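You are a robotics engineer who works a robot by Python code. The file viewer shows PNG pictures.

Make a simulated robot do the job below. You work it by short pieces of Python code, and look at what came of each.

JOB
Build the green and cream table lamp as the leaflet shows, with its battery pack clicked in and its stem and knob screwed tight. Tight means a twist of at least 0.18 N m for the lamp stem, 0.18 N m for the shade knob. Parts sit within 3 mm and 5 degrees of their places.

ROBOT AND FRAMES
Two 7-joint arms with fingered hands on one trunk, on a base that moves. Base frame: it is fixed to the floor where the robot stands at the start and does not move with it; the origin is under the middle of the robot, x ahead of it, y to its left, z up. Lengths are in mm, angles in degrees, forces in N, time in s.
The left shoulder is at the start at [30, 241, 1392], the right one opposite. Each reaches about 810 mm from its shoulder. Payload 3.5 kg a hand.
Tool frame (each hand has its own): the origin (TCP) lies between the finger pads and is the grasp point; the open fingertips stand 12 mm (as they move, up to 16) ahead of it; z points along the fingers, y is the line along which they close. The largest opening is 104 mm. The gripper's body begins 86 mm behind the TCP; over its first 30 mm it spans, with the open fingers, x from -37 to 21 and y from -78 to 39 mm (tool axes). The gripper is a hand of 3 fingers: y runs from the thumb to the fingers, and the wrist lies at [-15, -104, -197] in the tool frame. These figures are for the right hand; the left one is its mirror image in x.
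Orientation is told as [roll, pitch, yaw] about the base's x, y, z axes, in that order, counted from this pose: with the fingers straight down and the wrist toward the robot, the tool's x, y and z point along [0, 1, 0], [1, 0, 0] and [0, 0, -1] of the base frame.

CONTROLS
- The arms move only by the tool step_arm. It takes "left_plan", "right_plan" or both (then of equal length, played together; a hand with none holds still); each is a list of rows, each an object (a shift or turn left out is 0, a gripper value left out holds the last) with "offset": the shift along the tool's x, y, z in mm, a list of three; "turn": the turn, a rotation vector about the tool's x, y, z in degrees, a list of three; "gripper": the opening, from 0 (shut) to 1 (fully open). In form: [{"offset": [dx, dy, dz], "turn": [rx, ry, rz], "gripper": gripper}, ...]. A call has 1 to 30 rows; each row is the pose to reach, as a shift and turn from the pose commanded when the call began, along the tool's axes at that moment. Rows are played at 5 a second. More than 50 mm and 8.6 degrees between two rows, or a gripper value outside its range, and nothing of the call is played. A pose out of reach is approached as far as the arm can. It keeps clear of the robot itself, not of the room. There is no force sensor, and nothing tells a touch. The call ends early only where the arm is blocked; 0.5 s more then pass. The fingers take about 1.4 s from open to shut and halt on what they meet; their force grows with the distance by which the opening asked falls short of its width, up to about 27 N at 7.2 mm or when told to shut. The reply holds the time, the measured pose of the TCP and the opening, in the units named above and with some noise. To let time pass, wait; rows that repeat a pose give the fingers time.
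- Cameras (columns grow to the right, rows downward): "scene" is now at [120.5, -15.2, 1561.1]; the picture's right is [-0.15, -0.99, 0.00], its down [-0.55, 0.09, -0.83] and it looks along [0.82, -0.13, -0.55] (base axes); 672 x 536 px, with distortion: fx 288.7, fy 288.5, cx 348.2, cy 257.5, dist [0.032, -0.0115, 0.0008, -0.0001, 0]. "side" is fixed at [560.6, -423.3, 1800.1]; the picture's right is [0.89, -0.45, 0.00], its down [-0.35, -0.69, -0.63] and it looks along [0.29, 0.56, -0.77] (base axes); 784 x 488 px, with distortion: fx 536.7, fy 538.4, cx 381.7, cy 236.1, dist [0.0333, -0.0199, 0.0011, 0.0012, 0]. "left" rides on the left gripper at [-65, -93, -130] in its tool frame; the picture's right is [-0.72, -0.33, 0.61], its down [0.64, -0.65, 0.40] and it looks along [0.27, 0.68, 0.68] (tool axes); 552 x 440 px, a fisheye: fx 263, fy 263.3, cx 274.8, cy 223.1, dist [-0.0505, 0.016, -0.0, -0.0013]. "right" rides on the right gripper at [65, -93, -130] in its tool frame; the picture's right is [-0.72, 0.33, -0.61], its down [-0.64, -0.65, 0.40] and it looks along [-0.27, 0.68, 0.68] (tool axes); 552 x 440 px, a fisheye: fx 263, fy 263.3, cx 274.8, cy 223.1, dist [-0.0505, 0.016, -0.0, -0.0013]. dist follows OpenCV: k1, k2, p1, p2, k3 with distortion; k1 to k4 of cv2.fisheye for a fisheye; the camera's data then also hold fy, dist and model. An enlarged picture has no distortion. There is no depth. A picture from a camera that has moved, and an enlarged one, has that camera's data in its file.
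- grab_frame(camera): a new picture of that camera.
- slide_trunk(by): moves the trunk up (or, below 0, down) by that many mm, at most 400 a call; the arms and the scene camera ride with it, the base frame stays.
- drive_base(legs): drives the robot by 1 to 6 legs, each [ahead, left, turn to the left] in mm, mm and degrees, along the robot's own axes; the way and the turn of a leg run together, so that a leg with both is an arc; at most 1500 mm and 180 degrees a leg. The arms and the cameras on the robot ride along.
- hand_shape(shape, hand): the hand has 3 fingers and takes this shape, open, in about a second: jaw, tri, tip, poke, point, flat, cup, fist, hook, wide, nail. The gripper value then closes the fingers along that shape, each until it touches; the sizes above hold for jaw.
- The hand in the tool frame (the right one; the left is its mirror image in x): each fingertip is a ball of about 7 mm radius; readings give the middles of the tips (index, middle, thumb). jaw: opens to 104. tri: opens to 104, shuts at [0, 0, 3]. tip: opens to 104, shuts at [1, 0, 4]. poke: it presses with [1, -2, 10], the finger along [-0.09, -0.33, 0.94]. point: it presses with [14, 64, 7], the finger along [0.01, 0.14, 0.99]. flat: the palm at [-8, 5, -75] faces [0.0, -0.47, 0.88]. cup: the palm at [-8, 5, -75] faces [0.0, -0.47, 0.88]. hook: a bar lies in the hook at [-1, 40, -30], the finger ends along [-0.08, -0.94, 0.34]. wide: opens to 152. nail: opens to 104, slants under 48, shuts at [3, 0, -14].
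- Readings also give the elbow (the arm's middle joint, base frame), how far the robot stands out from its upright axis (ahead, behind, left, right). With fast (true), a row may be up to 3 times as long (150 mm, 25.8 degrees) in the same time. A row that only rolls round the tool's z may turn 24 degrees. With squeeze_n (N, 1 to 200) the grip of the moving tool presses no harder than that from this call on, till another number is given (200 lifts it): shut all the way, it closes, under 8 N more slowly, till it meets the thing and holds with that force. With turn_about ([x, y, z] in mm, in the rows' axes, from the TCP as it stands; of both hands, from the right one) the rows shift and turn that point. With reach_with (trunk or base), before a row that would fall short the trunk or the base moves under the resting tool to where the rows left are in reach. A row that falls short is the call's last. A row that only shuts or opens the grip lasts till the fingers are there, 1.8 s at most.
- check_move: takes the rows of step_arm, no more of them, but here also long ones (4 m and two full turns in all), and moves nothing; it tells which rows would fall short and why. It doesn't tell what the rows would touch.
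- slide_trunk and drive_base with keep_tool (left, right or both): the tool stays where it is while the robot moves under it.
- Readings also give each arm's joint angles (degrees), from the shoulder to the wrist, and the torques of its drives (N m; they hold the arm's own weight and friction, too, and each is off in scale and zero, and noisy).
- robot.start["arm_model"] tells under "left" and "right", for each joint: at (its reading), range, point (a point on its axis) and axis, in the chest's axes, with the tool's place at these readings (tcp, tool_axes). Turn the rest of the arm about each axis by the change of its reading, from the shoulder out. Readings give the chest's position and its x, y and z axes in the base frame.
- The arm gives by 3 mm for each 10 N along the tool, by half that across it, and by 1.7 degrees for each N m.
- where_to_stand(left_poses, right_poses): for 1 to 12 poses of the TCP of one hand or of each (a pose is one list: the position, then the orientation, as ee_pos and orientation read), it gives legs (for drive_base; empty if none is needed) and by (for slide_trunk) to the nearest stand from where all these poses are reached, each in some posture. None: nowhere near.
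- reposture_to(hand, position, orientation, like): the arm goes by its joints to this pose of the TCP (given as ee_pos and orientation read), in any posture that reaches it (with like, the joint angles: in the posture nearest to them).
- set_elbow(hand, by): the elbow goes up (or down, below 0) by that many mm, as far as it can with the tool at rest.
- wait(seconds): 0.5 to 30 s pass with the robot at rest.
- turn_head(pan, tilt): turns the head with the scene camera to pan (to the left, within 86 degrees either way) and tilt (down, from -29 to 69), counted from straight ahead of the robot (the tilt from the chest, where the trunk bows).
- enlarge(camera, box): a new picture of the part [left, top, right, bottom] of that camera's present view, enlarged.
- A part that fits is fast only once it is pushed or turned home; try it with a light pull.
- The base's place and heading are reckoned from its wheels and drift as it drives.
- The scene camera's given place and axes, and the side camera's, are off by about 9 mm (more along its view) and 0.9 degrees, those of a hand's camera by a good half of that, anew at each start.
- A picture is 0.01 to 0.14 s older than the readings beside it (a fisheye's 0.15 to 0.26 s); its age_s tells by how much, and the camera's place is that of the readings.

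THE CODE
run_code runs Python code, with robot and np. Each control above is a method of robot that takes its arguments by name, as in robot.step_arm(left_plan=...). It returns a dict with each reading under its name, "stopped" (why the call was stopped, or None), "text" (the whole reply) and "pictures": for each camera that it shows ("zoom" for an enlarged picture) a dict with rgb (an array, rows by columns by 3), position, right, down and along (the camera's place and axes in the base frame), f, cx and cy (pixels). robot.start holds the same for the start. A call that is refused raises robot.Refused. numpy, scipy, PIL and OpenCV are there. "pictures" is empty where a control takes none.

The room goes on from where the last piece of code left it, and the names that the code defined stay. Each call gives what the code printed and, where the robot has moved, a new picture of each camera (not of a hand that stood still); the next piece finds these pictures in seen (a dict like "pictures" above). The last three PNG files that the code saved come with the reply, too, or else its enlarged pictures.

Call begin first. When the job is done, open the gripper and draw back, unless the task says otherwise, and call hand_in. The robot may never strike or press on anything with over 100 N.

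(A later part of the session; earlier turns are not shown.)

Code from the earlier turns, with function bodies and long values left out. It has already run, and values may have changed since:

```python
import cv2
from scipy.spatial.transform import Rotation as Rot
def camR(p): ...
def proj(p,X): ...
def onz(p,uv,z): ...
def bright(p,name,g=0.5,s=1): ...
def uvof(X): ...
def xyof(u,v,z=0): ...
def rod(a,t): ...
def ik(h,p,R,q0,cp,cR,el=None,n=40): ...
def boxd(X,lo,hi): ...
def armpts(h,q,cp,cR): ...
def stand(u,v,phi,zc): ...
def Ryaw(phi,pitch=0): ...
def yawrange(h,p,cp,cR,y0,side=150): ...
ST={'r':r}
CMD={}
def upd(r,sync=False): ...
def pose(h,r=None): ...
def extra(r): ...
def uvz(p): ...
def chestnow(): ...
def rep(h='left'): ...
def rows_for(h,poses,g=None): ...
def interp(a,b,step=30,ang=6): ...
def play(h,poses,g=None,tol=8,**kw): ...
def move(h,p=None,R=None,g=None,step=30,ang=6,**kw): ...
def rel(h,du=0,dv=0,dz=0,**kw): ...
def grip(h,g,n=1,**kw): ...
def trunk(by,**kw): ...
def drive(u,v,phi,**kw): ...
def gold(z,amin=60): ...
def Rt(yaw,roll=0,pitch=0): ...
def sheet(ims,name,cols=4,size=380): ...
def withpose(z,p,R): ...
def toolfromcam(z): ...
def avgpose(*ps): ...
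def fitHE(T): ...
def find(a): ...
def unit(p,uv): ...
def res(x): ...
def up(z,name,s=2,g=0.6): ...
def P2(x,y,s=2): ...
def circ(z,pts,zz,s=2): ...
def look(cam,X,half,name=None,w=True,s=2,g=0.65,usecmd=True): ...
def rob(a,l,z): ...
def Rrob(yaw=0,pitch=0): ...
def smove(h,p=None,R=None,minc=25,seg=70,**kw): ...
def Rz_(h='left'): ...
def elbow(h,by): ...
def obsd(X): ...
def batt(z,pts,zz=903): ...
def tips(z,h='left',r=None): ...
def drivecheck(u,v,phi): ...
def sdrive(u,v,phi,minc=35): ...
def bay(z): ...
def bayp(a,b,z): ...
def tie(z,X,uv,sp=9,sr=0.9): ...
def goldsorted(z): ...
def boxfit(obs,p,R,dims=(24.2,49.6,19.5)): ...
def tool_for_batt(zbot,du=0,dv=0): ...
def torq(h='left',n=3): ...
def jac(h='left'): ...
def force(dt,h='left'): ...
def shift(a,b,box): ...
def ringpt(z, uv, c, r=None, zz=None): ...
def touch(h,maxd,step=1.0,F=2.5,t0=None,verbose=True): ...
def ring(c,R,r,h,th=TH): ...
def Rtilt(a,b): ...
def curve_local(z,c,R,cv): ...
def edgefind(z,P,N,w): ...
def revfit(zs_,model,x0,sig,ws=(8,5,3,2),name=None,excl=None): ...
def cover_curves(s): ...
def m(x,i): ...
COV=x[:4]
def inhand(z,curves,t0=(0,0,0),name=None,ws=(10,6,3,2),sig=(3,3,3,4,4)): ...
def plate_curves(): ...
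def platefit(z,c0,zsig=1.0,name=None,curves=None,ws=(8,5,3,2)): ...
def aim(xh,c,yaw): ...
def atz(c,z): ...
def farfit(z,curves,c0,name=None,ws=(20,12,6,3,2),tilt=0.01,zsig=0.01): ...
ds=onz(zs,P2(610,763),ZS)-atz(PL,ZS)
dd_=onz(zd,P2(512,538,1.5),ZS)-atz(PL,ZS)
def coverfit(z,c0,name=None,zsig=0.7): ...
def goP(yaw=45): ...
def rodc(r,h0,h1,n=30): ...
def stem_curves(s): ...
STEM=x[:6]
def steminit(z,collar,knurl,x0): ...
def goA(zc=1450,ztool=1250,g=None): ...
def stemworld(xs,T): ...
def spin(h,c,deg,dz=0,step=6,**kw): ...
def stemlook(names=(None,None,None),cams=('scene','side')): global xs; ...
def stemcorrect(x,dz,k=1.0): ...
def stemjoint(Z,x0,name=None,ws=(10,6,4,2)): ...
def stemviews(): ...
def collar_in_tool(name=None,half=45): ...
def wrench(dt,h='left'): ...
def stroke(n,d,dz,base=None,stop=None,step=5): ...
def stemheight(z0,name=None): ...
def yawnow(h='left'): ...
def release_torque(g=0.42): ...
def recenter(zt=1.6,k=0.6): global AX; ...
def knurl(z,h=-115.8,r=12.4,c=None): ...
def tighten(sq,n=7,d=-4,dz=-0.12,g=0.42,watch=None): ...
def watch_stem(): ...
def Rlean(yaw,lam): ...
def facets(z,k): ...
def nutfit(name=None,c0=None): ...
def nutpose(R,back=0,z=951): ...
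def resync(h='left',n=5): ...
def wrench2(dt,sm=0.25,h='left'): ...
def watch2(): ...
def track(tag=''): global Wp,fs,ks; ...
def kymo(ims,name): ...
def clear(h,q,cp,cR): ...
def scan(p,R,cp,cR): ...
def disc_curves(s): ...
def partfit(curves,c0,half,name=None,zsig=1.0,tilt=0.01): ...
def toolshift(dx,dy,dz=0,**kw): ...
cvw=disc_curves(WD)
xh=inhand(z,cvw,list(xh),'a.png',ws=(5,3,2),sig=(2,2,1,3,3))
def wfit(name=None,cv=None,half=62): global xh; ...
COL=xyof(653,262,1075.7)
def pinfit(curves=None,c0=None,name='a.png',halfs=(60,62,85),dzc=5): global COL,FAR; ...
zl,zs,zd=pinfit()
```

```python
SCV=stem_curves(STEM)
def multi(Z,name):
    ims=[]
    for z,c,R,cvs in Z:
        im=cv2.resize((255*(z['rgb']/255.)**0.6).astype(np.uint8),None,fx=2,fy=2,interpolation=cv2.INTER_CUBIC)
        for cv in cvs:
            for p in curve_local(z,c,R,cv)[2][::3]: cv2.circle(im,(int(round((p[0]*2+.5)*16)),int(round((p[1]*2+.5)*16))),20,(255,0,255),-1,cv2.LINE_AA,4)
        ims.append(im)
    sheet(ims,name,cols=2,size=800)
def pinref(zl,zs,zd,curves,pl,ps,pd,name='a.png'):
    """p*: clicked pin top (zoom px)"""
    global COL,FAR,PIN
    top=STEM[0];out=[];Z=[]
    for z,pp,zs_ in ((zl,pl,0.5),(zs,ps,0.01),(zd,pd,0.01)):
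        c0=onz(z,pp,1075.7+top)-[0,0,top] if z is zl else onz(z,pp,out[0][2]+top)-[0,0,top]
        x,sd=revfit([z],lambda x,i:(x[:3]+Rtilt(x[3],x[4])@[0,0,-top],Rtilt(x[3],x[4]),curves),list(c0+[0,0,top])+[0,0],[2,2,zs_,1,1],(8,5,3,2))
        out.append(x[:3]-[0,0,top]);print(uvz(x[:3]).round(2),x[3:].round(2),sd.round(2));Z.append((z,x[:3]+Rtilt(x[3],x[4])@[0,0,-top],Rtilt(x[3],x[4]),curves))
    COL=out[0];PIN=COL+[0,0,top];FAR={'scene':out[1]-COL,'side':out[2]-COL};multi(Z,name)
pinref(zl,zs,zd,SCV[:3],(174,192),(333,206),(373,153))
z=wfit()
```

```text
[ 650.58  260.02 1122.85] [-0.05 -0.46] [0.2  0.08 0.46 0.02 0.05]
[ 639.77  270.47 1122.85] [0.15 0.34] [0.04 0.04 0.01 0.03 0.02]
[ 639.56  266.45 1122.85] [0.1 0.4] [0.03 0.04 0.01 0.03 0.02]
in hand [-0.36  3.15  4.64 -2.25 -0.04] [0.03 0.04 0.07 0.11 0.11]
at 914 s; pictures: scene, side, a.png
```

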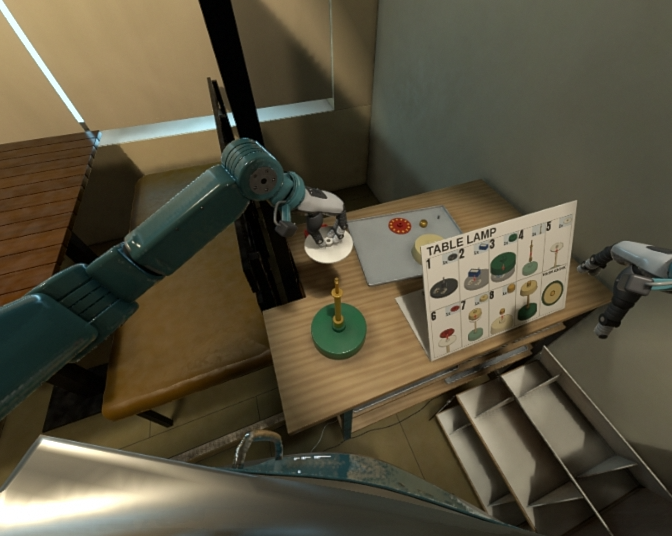

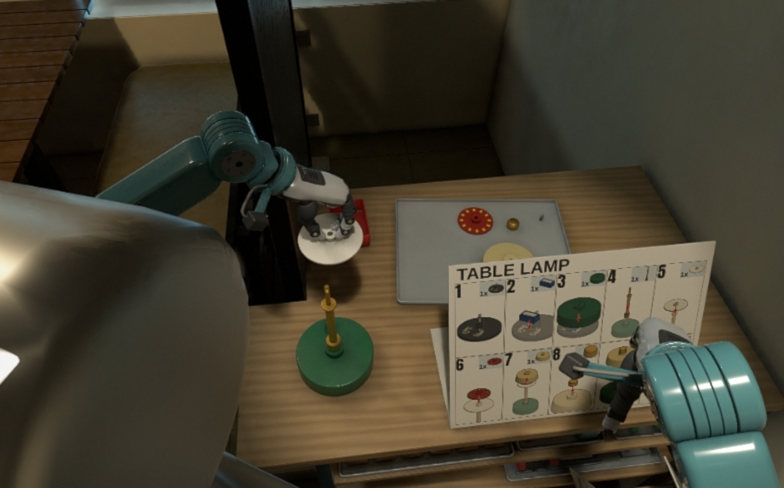

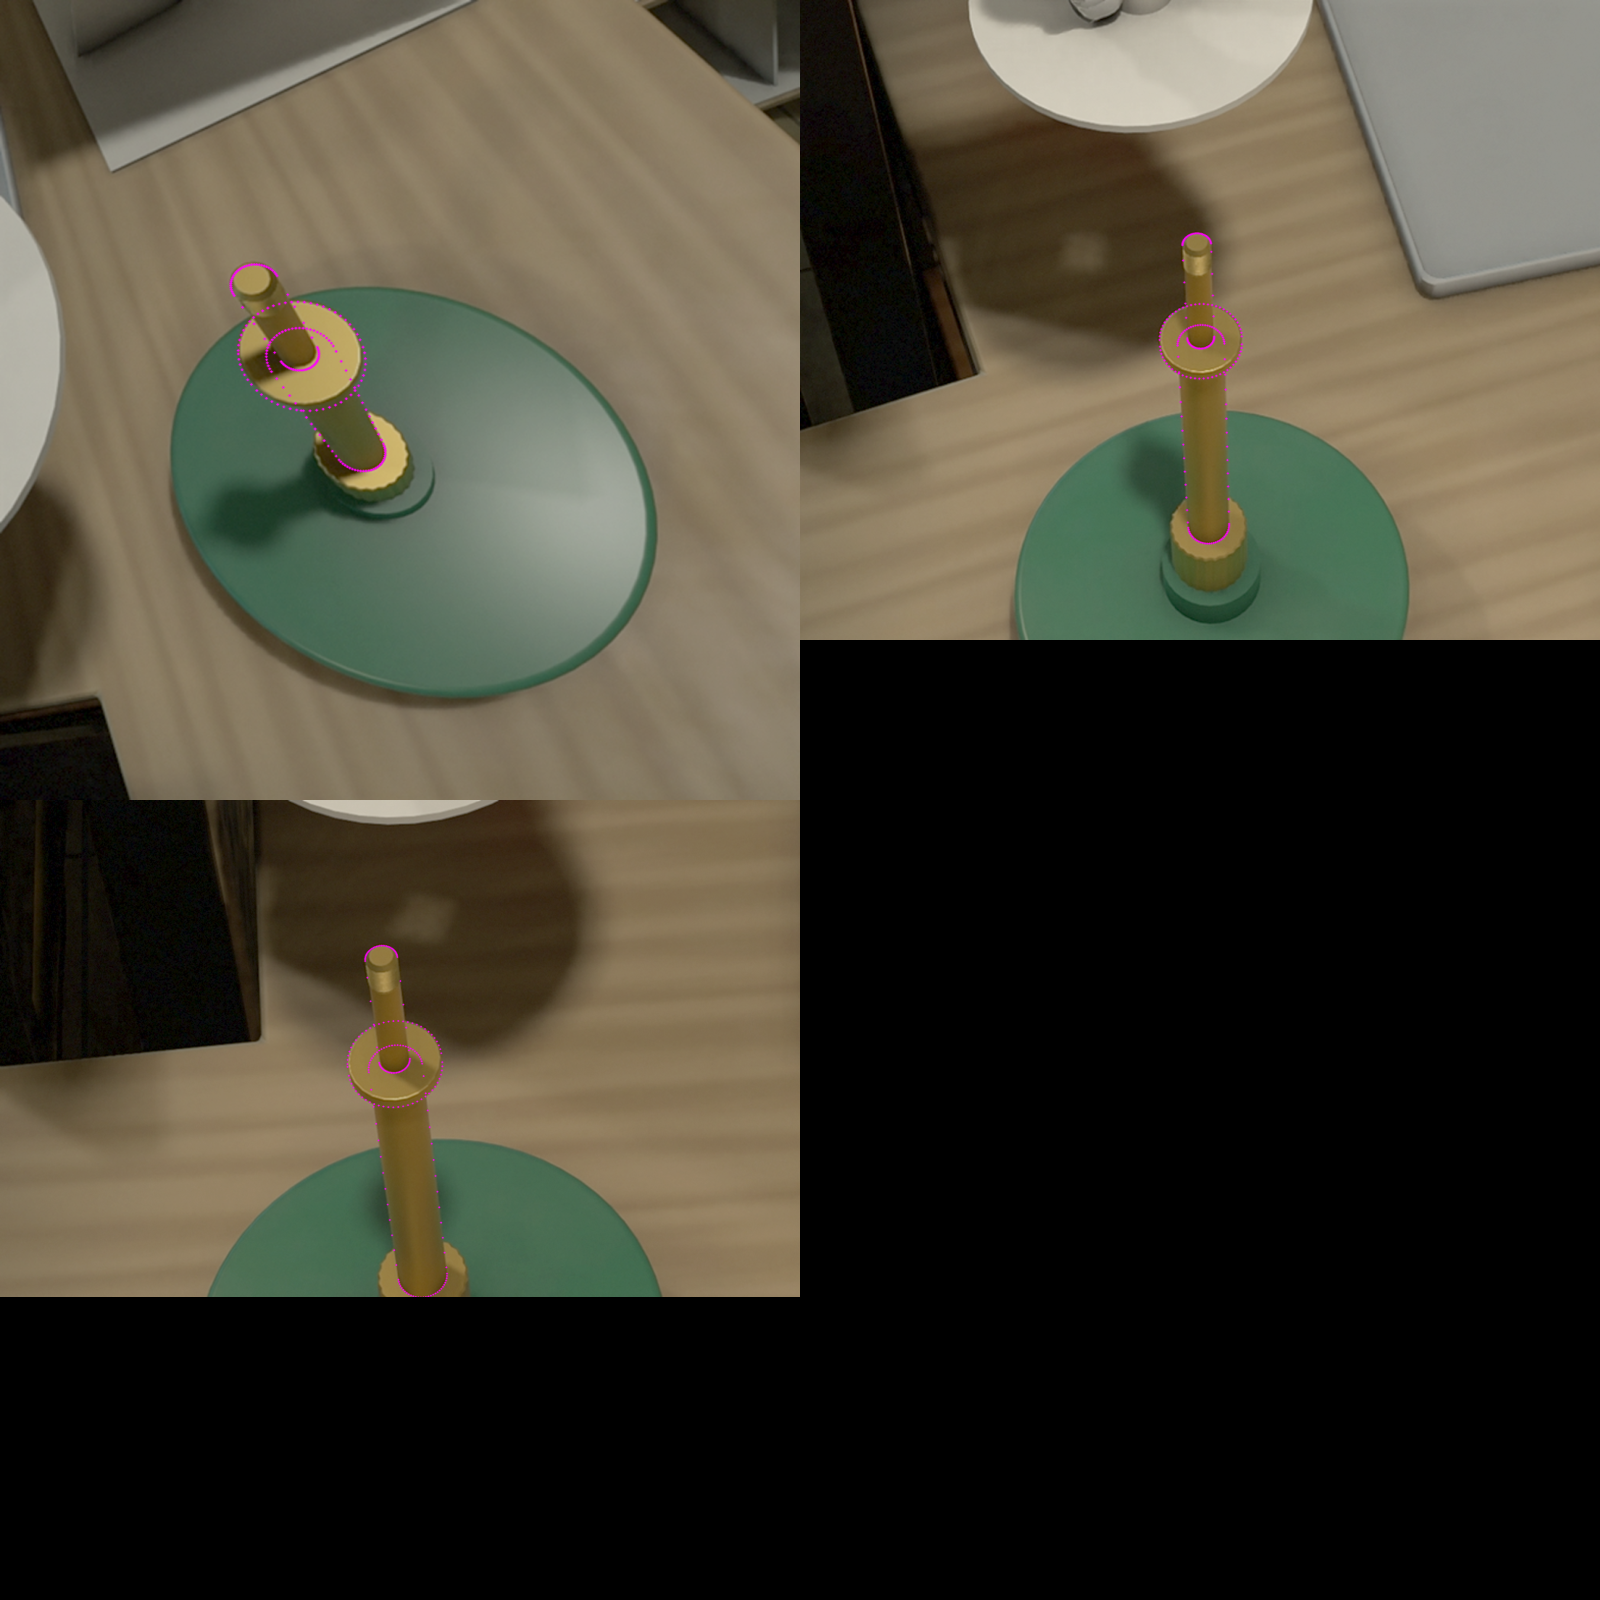

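```python
CVC=[cover_curves(COV)[k] for k in(0,1,3)]
def farviews(c,ref=False,halfs=(105,135)):
    """far pictures, poses corrected so that the lamp's foot stays where it was at the reference"""
    global FOOT
    out=[]
    for cam,hf in zip(('scene','side'),halfs):
        z=look(cam,np.array(c)+FAR[cam],hf,w=False);z=withpose(z,z['position']-FAR[cam],camR(z))
        k=farfit(z,SCV[2:]+[[(COV[3],-139.2),(COV[3],-139.2+COV[1])],[(r_,h_-139.2) for r_,h_ in CVC[0]]],FOOT.get(cam,COL),ws=(8,5,3,2))[:3]
        if ref: FOOT[cam]=k
        else: z=withpose(z,z['position']-(k-FOOT[cam]),camR(z));print(cam,'foot shift',uvof(k-FOOT[cam]).round(2))
        out.append(z)
    return out
def over(cv,depth,name='a.png',half=62,dzc=-45):
    z=wfit(cv=cv,half=half);p,R=z['tool'];Rl=R@Rot.from_rotvec(np.radians([xh[3],xh[4],0])).as_matrix()@np.diag([1,-1,-1.]);c=p+R@xh[:3];Z=[(z,c,Rl,cv)]
    print('hand: hole bottom - pin top',uvz(c+Rl@[0,0,-depth]-PIN).round(2),'axis',uvof(Rl[:,2])*57.3)
    Zf=farviews(atz(PIN,c[2]+dzc));res=[c+Rl@[0,0,-depth]-PIN]
    for zf_ in Zf:
        x,sd=revfit([zf_],lambda x,i:(x[:3],Rtilt(x[3],x[4])@Rl,cv),list(c)+[0,0],[2,2,0.01,1.5,1.5],(6,4,2));Rf=Rtilt(x[3],x[4])@Rl
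        res.append(x[:3]+Rf@[0,0,-depth]-PIN);print('far:',uvz(res[-1]).round(2),'axis',(uvof(Rf[:,2])*57.3).round(1));Z.append((zf_,x[:3],Rf,cv))
    if name: multi(Z,name)
    return np.array(res)
FOOT={};farviews(PIN-[0,0,30],ref=True);print({k:uvz(v) for k,v in FOOT.items()})
xa=xh.copy();xa[3]=-1.8
p,R=aim(xa,PIN+[0,0,11+10],15);smove('left',p,R,step=12)
move('left',p-[0,0,6],R);res=over(cvw,11);rep()
```

```text
{'scene': array([ 649.63,  260.28, 1075.08]), 'side': array([ 649.49,  260.41, 1075.08])}
in hand [-0.09  3.27  4.3  -0.9   0.6 ] [0.03 0.04 0.07 0.1  0.11]
hand: hole bottom - pin top [-0.24  1.33  3.27] axis [ 1.   -0.37]
scene foot shift [0.01 0.01]
side foot shift [0.01 0.  ]
far: [-0.31  1.67  3.28] axis [ 0.6 -2.8]
far: [-0.42  1.72  3.28] axis [ 1.1 -2.1]
[917.4] left uvz [ 647.2  260.8 1141.5] ori [ 0.   1.7 15. ] open 12.6 d(cmd) [-0.4  1.2 -1.1] q [ 38  29 -45 114  43 -81  11] elb [ 291.  220. 1240.] clr [179. 160. 297. 183.] zc 1446.0
at 917 s; pictures: scene, left, side, a.png
```

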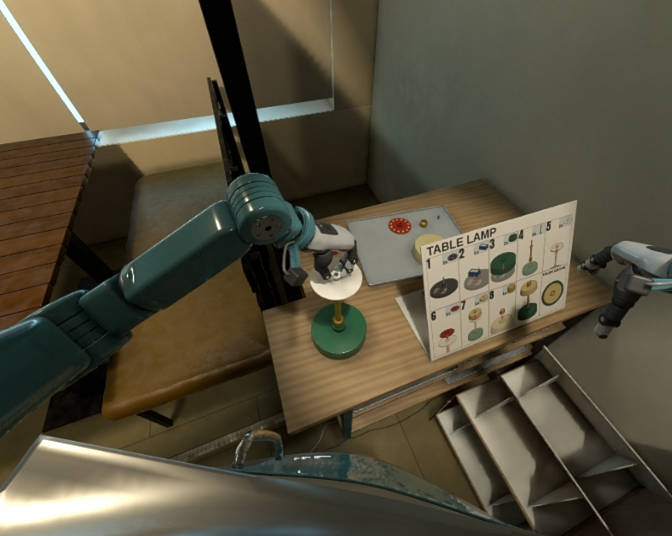

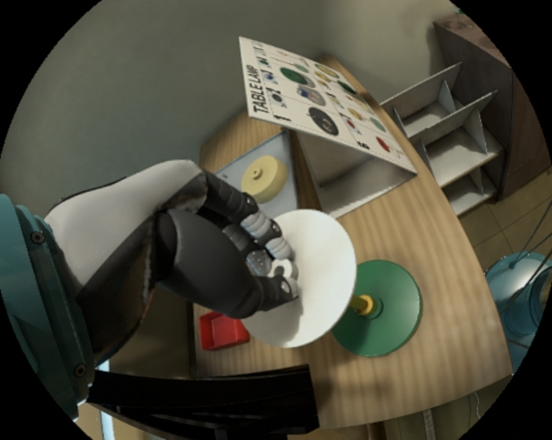

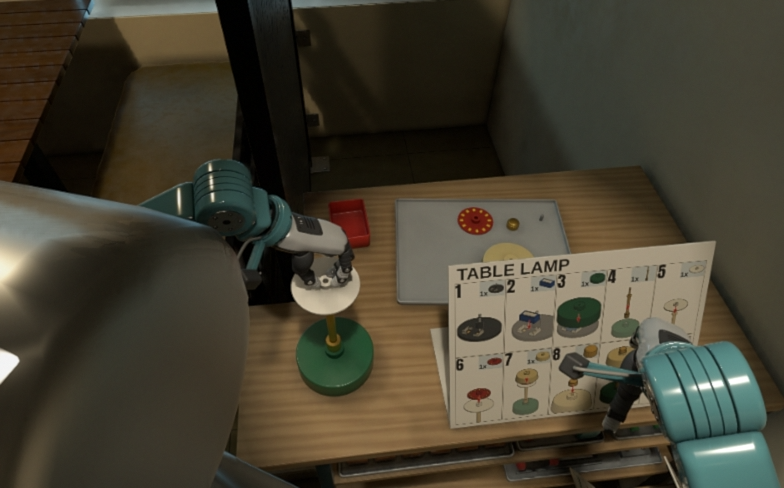

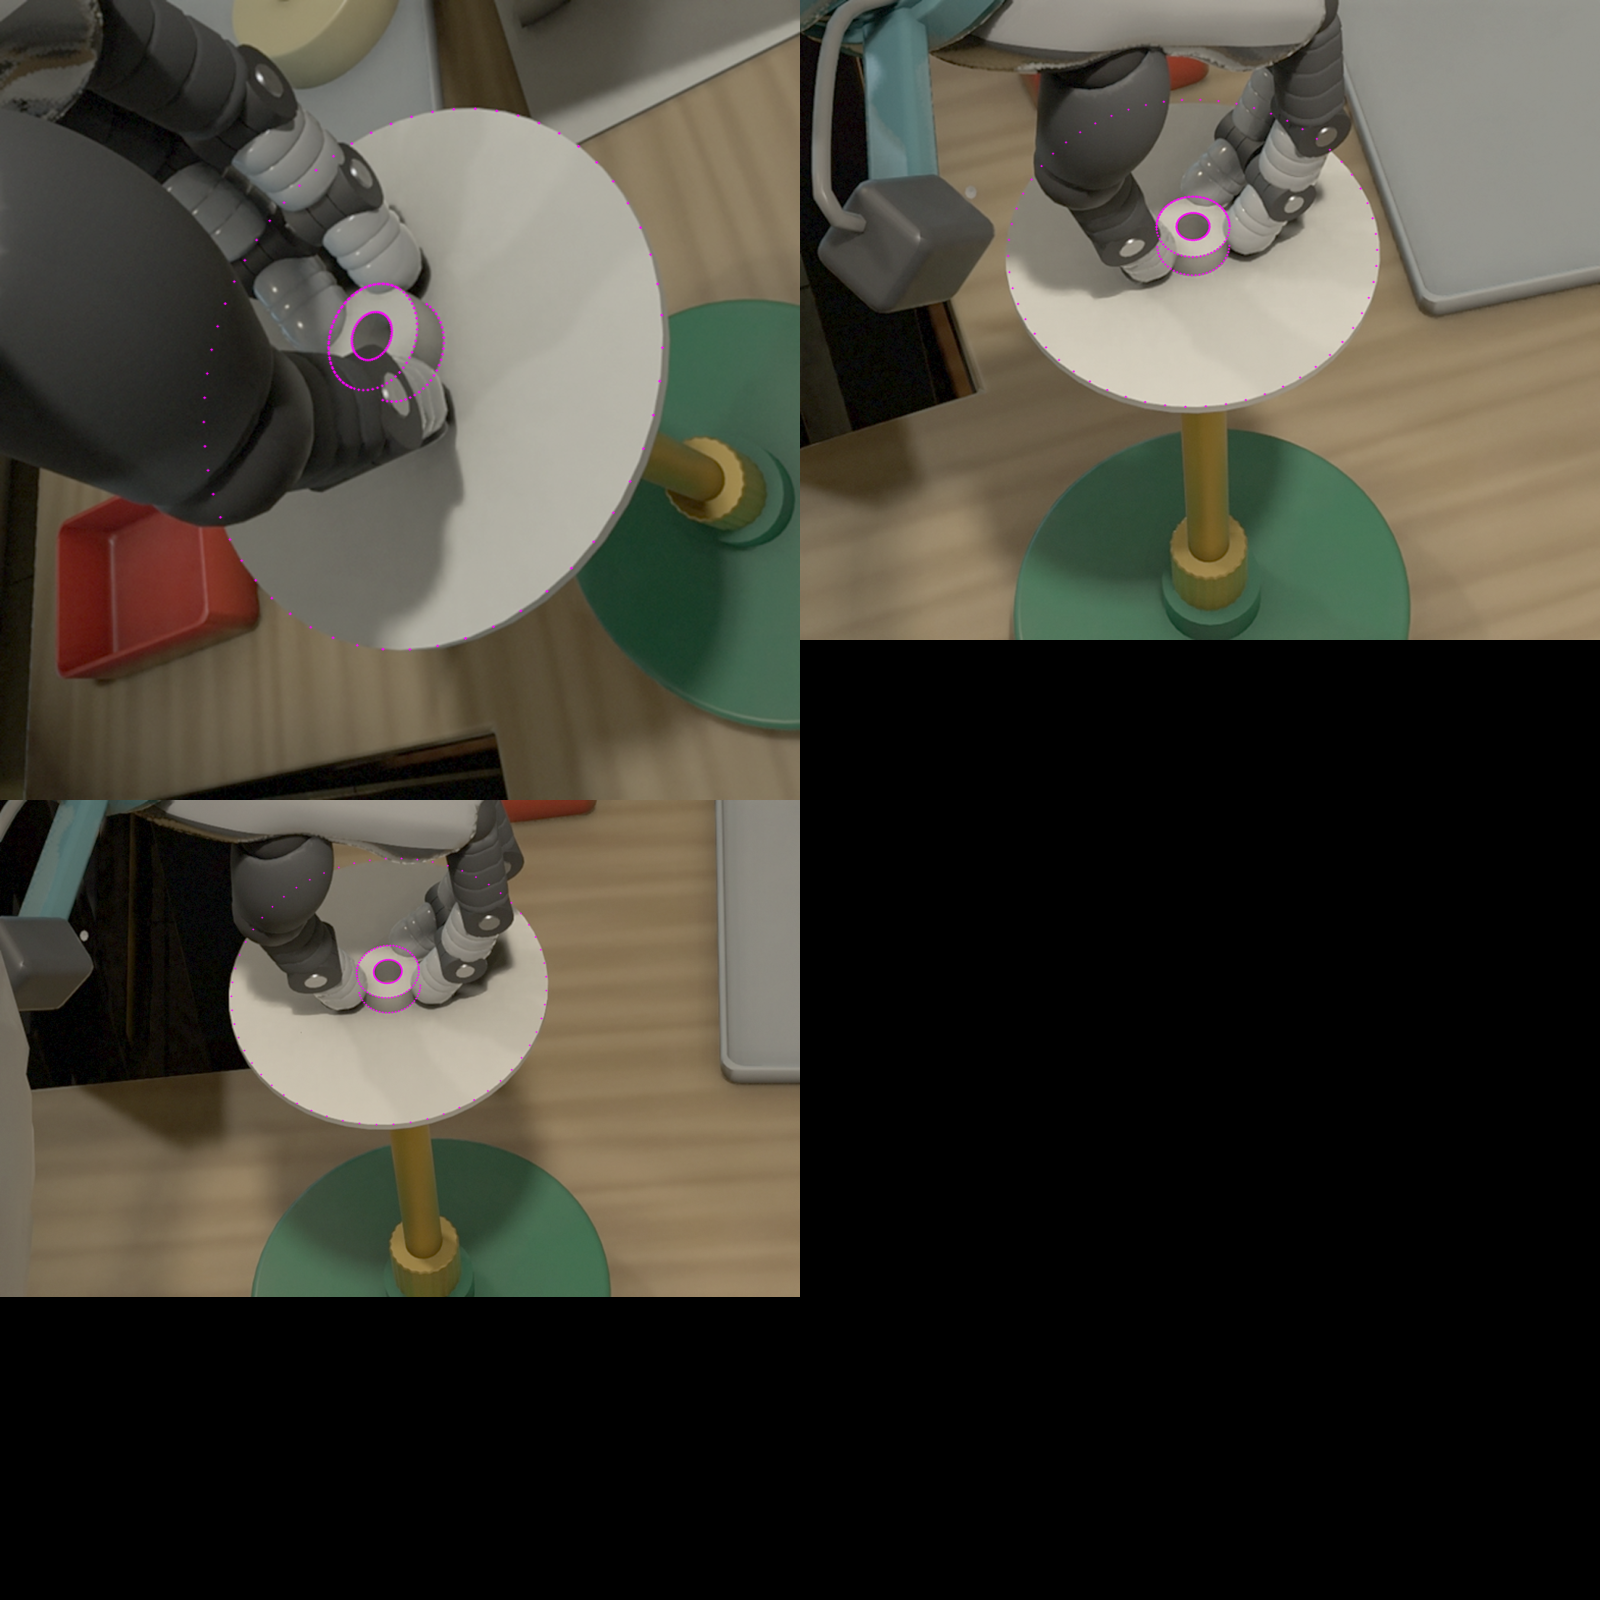

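```python
def level(au,av,c):
    """take out the part's tilt (deg toward u, v), about the point c"""
    a=xyof(np.radians(au),np.radians(av),1);a/=np.linalg.norm(a);w=np.cross(a,[0,0,1]);Q=Rot.from_rotvec(w).as_matrix();p,R=CMD['left'];return c+Q@(p-c),Q@R
p,R=level(0.8,-1.2,PIN+[0,0,3.3]);move('left',p-atz(res.mean(0),0),R)
res=over(cvw,11,None)
e=res.mean(0)
if np.linalg.norm(e[:2])>0.35: move('left',CMD['left'][0]-atz(e,0));res=over(cvw,11,None)
if np.linalg.norm(res.mean(0)[:2])<0.7:
    print(touch('left',9,step=1.0,F=1.5))
    res=over(cvw,11,'a.png')
```

```text
in hand [-0.06  3.28  4.31 -0.89  0.57] [0.03 0.04 0.07 0.1  0.11]
hand: hole bottom - pin top [ 0.37 -0.54  3.74] axis [0.09 0.73]
scene foot shift [0.05 0.04]
side foot shift [0.01 0.03]
far: [-0.01 -0.45  3.75] axis [-0.  -1.6]
far: [ 0.13 -0.38  3.74] axis [ 0.1 -0.9]
in hand [-0.07  3.3   4.31 -0.92  0.65] [0.03 0.04 0.07 0.1  0.11]
hand: hole bottom - pin top [-0.47  0.33  3.91] axis [0.11 0.7 ]
scene foot shift [-0.01  0.03]
side foot shift [-0.01 -0.  ]
far: [-0.66  0.68  3.91] axis [-0.1 -1.5]
far: [-0.46  0.67  3.91] axis [-0.3 -0.3]
at 919 s; pictures: scene, side, 1537_zoom.png, 1539_zoom.png, 1541_zoom.png
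```

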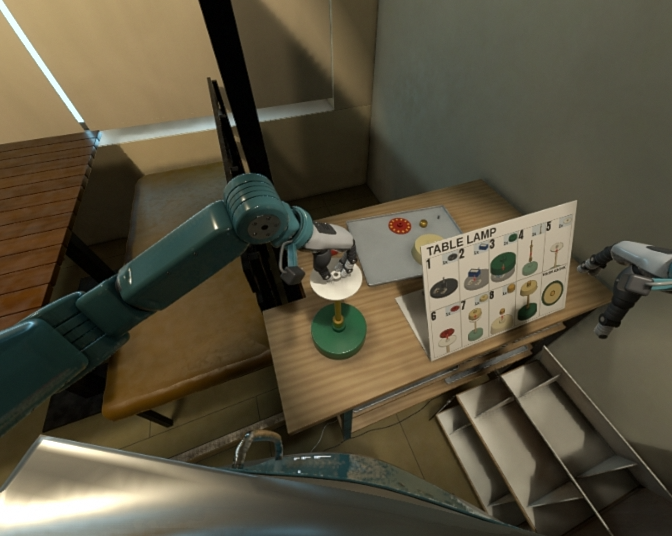

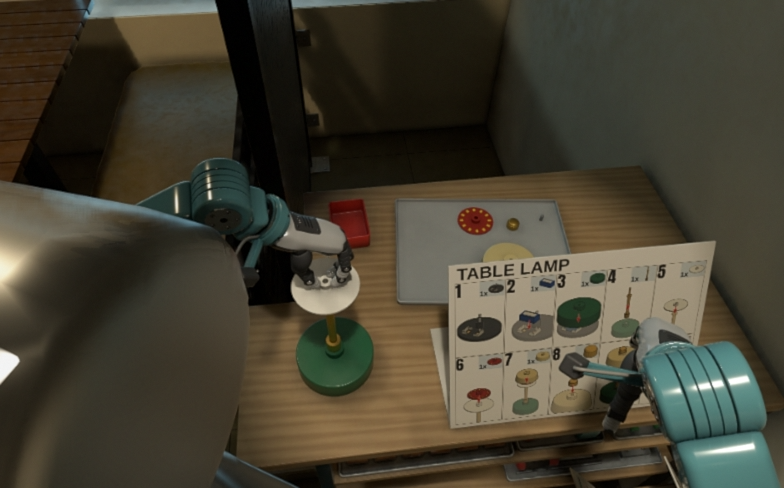

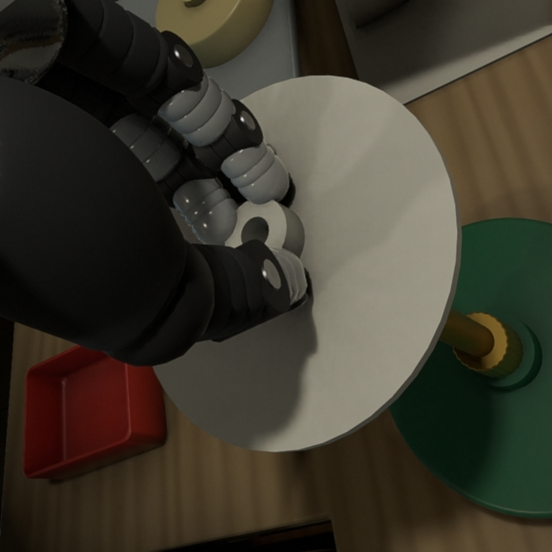

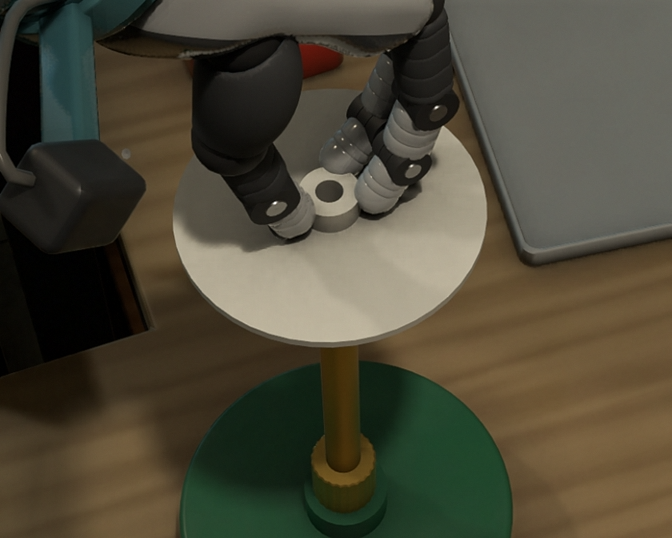

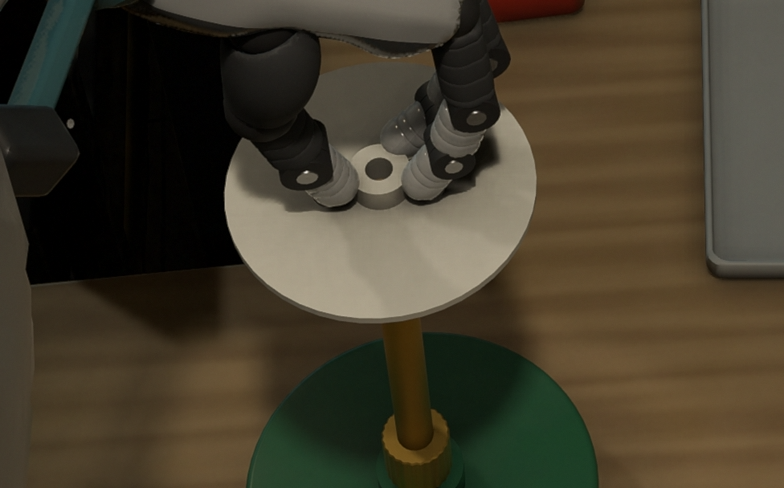

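```python
move('left',CMD['left'][0]-atz(res.mean(0),0)*0.5-[0,0,1.5]);res=over(cvw,11,None)
if np.linalg.norm(res.mean(0)[:2])<1.0:
    print(touch('left',9,step=1.0,F=1.5))
    res=over(cvw,11,'a.png')
```

```text
in hand [-0.06  3.28  4.32 -0.9   0.58] [0.03 0.04 0.07 0.1  0.1 ]
hand: hole bottom - pin top [ 0.73 -0.33  2.33] axis [0.1  0.76]
scene foot shift [-0.05  0.05]
side foot shift [0.02 0.04]
far: [ 0.09 -0.3   2.34] axis [-0.2 -1.6]
far: [ 0.05 -0.21  2.33] axis [ 0.1 -0.9]
   1140.0 [ 647.9  259.9 1140. ] [-0.1  0.3  0.4]
   1139.0 [ 646.   260.2 1138.4] [ 0.6  0.7 -0.2]
   1138.0 [ 645.8  260.2 1137.2] [ 0.2  0.4 -0.2]
   1137.0 [ 647.2  259.4 1135.7] [ 0.3  0.2 -0.2]
   1136.0 [ 646.9  259.9 1136.1] [ 0.2  0.2 -0.3]
   1135.0 [ 647.9  260.9 1134.5] [ 0.2  0.2 -0.3]
   1134.0 [ 647.2  260.9 1132.5] [0.1 0.8 0.3]
   1133.0 [ 648.1  260.6 1131.9] [ 0.4  0.6 -0.2]
   1132.0 [ 646.5  261.1 1131.4] [ 0.1  0.4 -0.1]
False
in hand [-0.69  2.74  4.22 -3.72 -1.99] [0.03 0.05 0.07 0.11 0.11]
hand: hole bottom - pin top [ 0.05  0.42 -7.16] axis [-3.37  2.49]
scene foot shift [-0.   -0.09]
side foot shift [ 0.05 -0.08]
far: [-0.3  -0.97 -7.18] axis [-2.5  0.4]
far: [-0.22 -0.9  -7.18] axis [-2.1  1.4]
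at 931 s; pictures: scene, left, side, a.png
```

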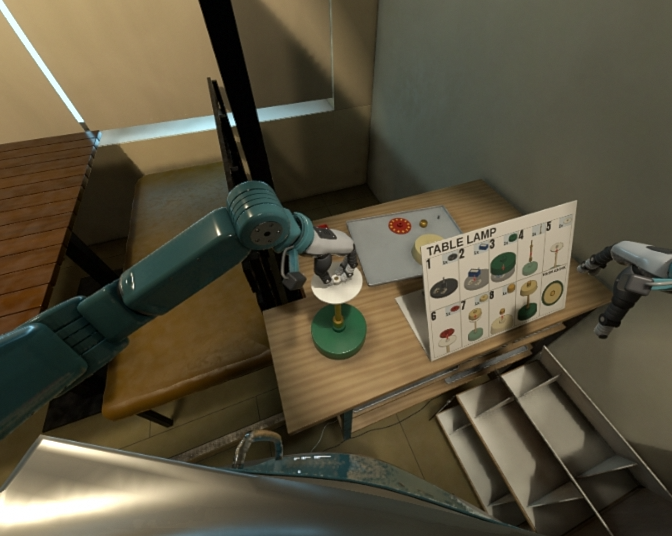

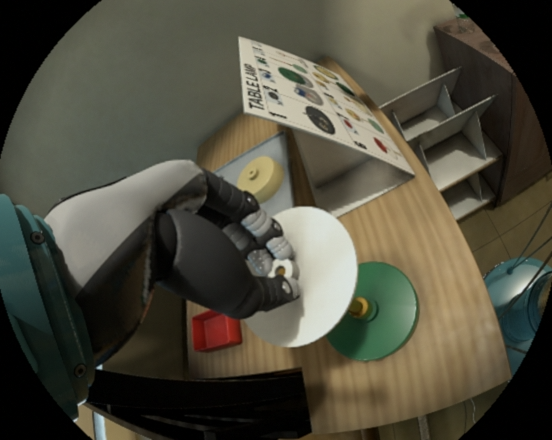

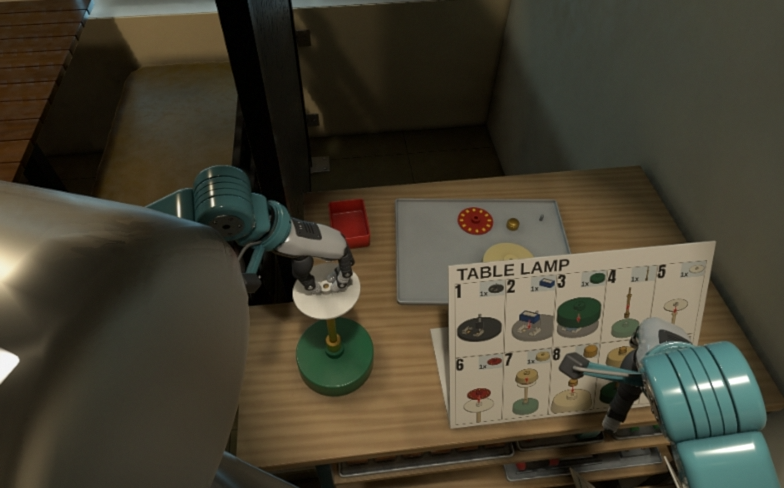

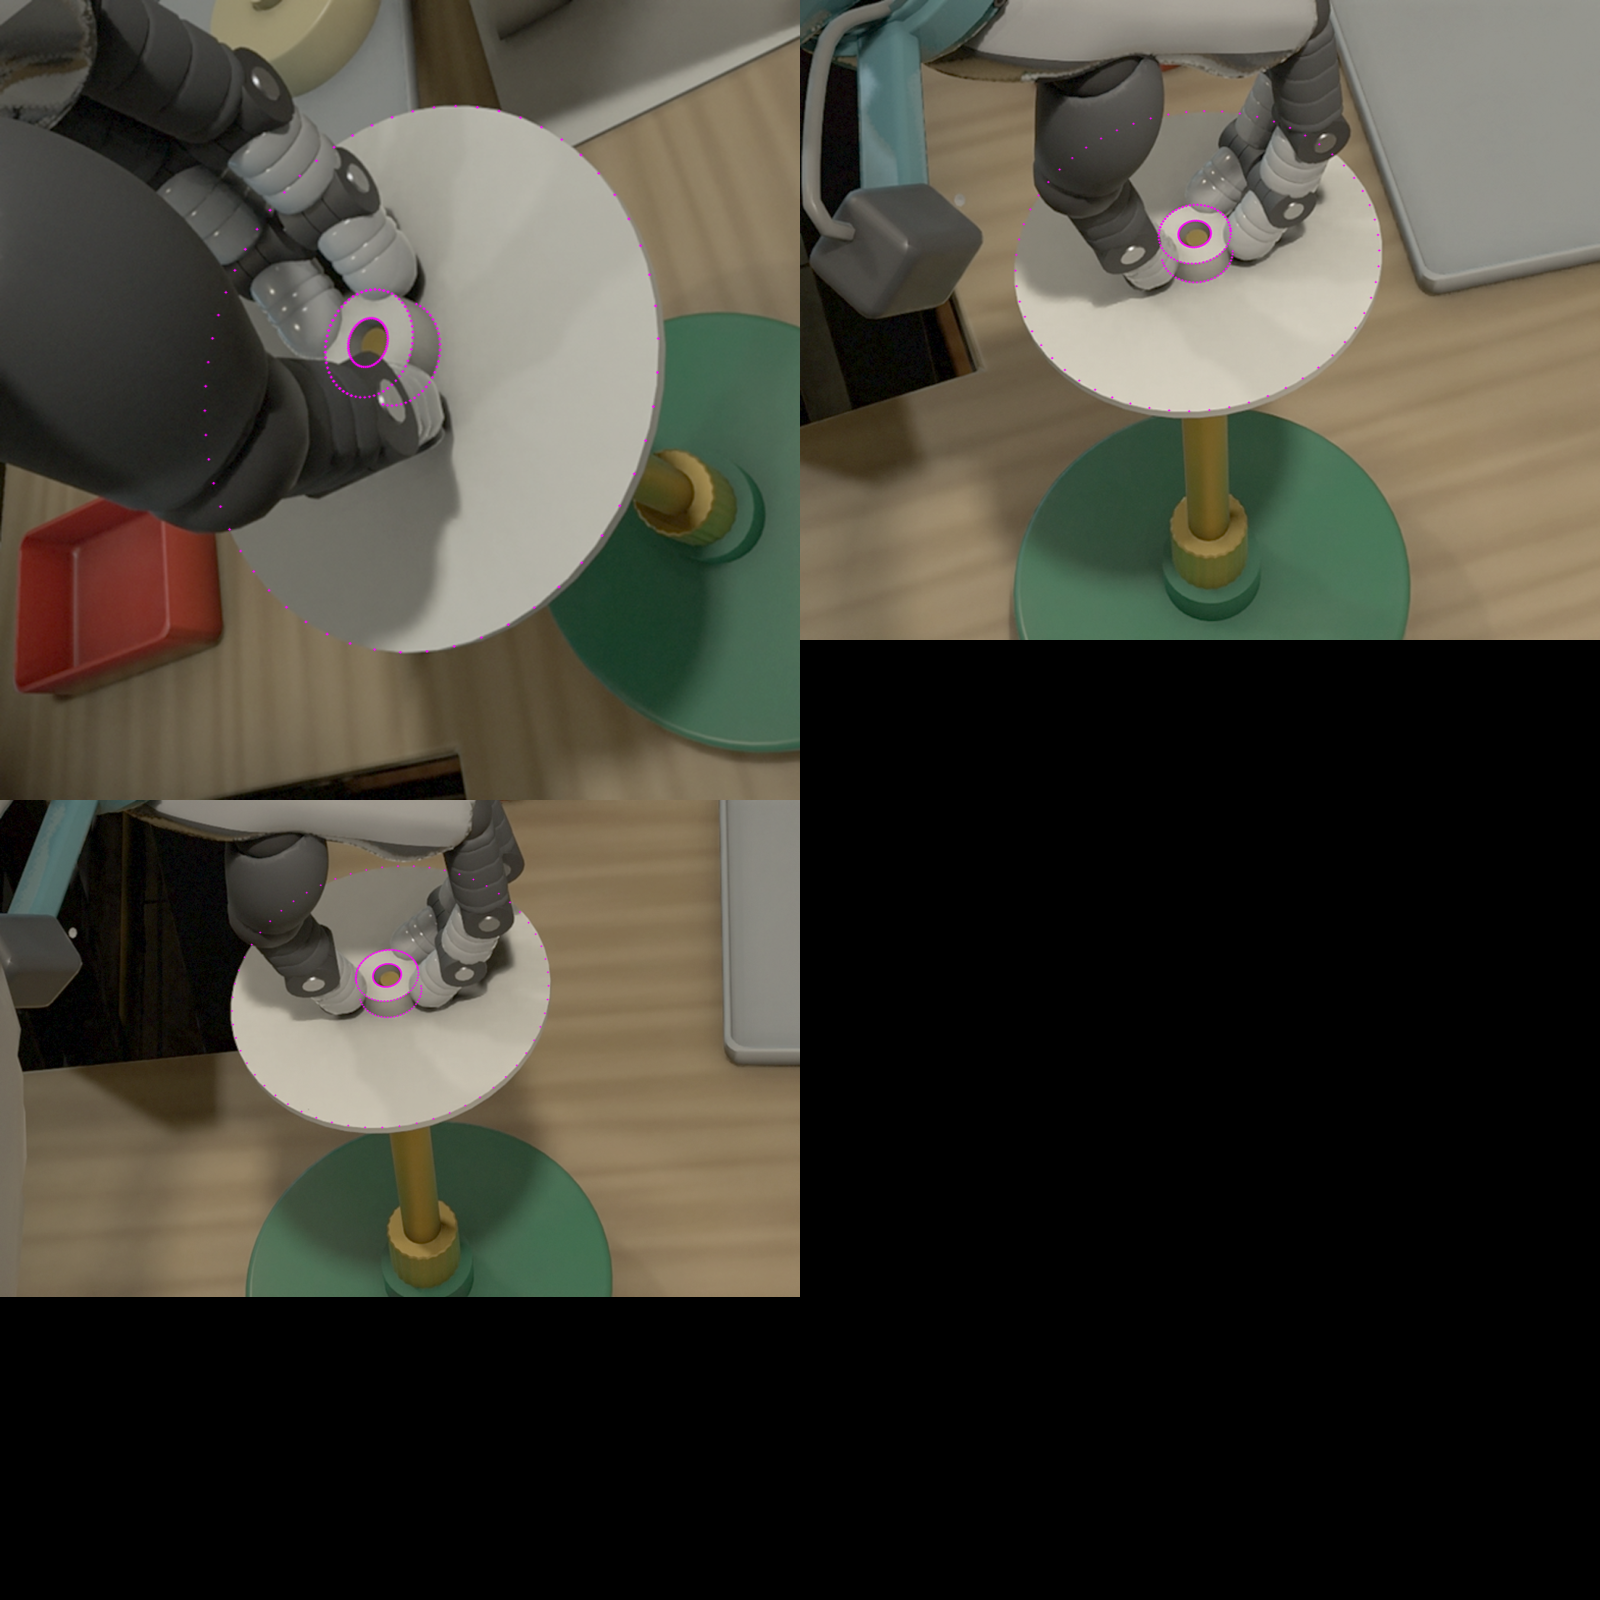

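```python
rel('left',du=0.3,dv=0.3)
for k in range(3):
    if touch('left',12,step=3,F=2.5): print('stopped');break
else:
    print(touch('left',8,step=0.8,F=2.0))
res=over(cvw,11,'a.png',dzc=-10);rep()
```

```text
1129.0 [ 647.2  260.6 1128.1] [ 0.  -0.  -0.1]
   1126.0 [ 648.6  260.1 1125.4] [ 0.  -0.1  0.1]
   1123.0 [ 648.   261.1 1123.5] [-0.1 -0.1  0.1]
   1120.0 [ 647.4  262.5 1118.9] [ 0.1 -0.1 -0. ]
   1117.0 [ 648.7  261.1 1116.9] [ 0.3  0.  -0.3]
   1114.0 [ 647.9  261.  1113.5] [-0.7  0.2  0. ]
   1111.0 [ 649.3  261.7 1109.3] [-0.6  0.1  0.3]
   1108.0 [ 648.8  260.9 1107.3] [-0.4  0.2 -0.1]
   1105.0 [ 648.1  260.6 1103.6] [0.3 0.1 0.2]
   1102.0 [ 648.4  261.4 1100.5] [0.4 0.1 0. ]
   1099.0 [ 647.6  261.5 1097.3] [0.1 0.2 0.4]
   1096.0 [ 648.   260.7 1095.2] [0.1 0.1 0.1]
   1095.2 [ 649.5  261.8 1093.5] [-0.3 -0.1  0.7]
   1094.4 [ 649.4  261.9 1093.7] [ 0.2  0.4 -0.3]
   1093.6 [ 648.7  261.7 1092.9] [0.7 0.1 0.4]
   1092.8 [ 648.8  261.6 1092.4] [0.9 0.2 1.3]
   1092.0 [ 648.4  260.3 1092.2] [ 0.7 -0.2  1.5]
   1091.2 [ 648.5  260.3 1091.9] [1.1 0.1 1.9]
   1090.4 [ 647.4  260.9 1090.9] [ 1.6 -0.1  3.8]
True
in hand [-1.    2.86  3.94 -1.02  1.09] [0.03 0.04 0.07 0.1  0.1 ]
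hand: hole bottom - pin top [  0.01  -0.21 -47.13] axis [0.06 0.22]
scene foot shift [-0.01  0.08]
side foot shift [-0.14 -0.13]
far: [  0.07   0.   -47.13] axis [-1.  -0.6]
far: [ -0.06   0.62 -47.13] axis [-0.1 -1.5]
[952.0] left uvz [ 647.4  261.  1090.9] ori [-1.3  1.  14.9] open 13.0 d(cmd) [-0.7  2.2  0.5] q [ 32  30 -46 110  41 -72   8] elb [ 279.  197. 1224.] clr [175. 149. 246. 137.] zc 1446.0
at 952 s; pictures: scene, left, side, a.png
```

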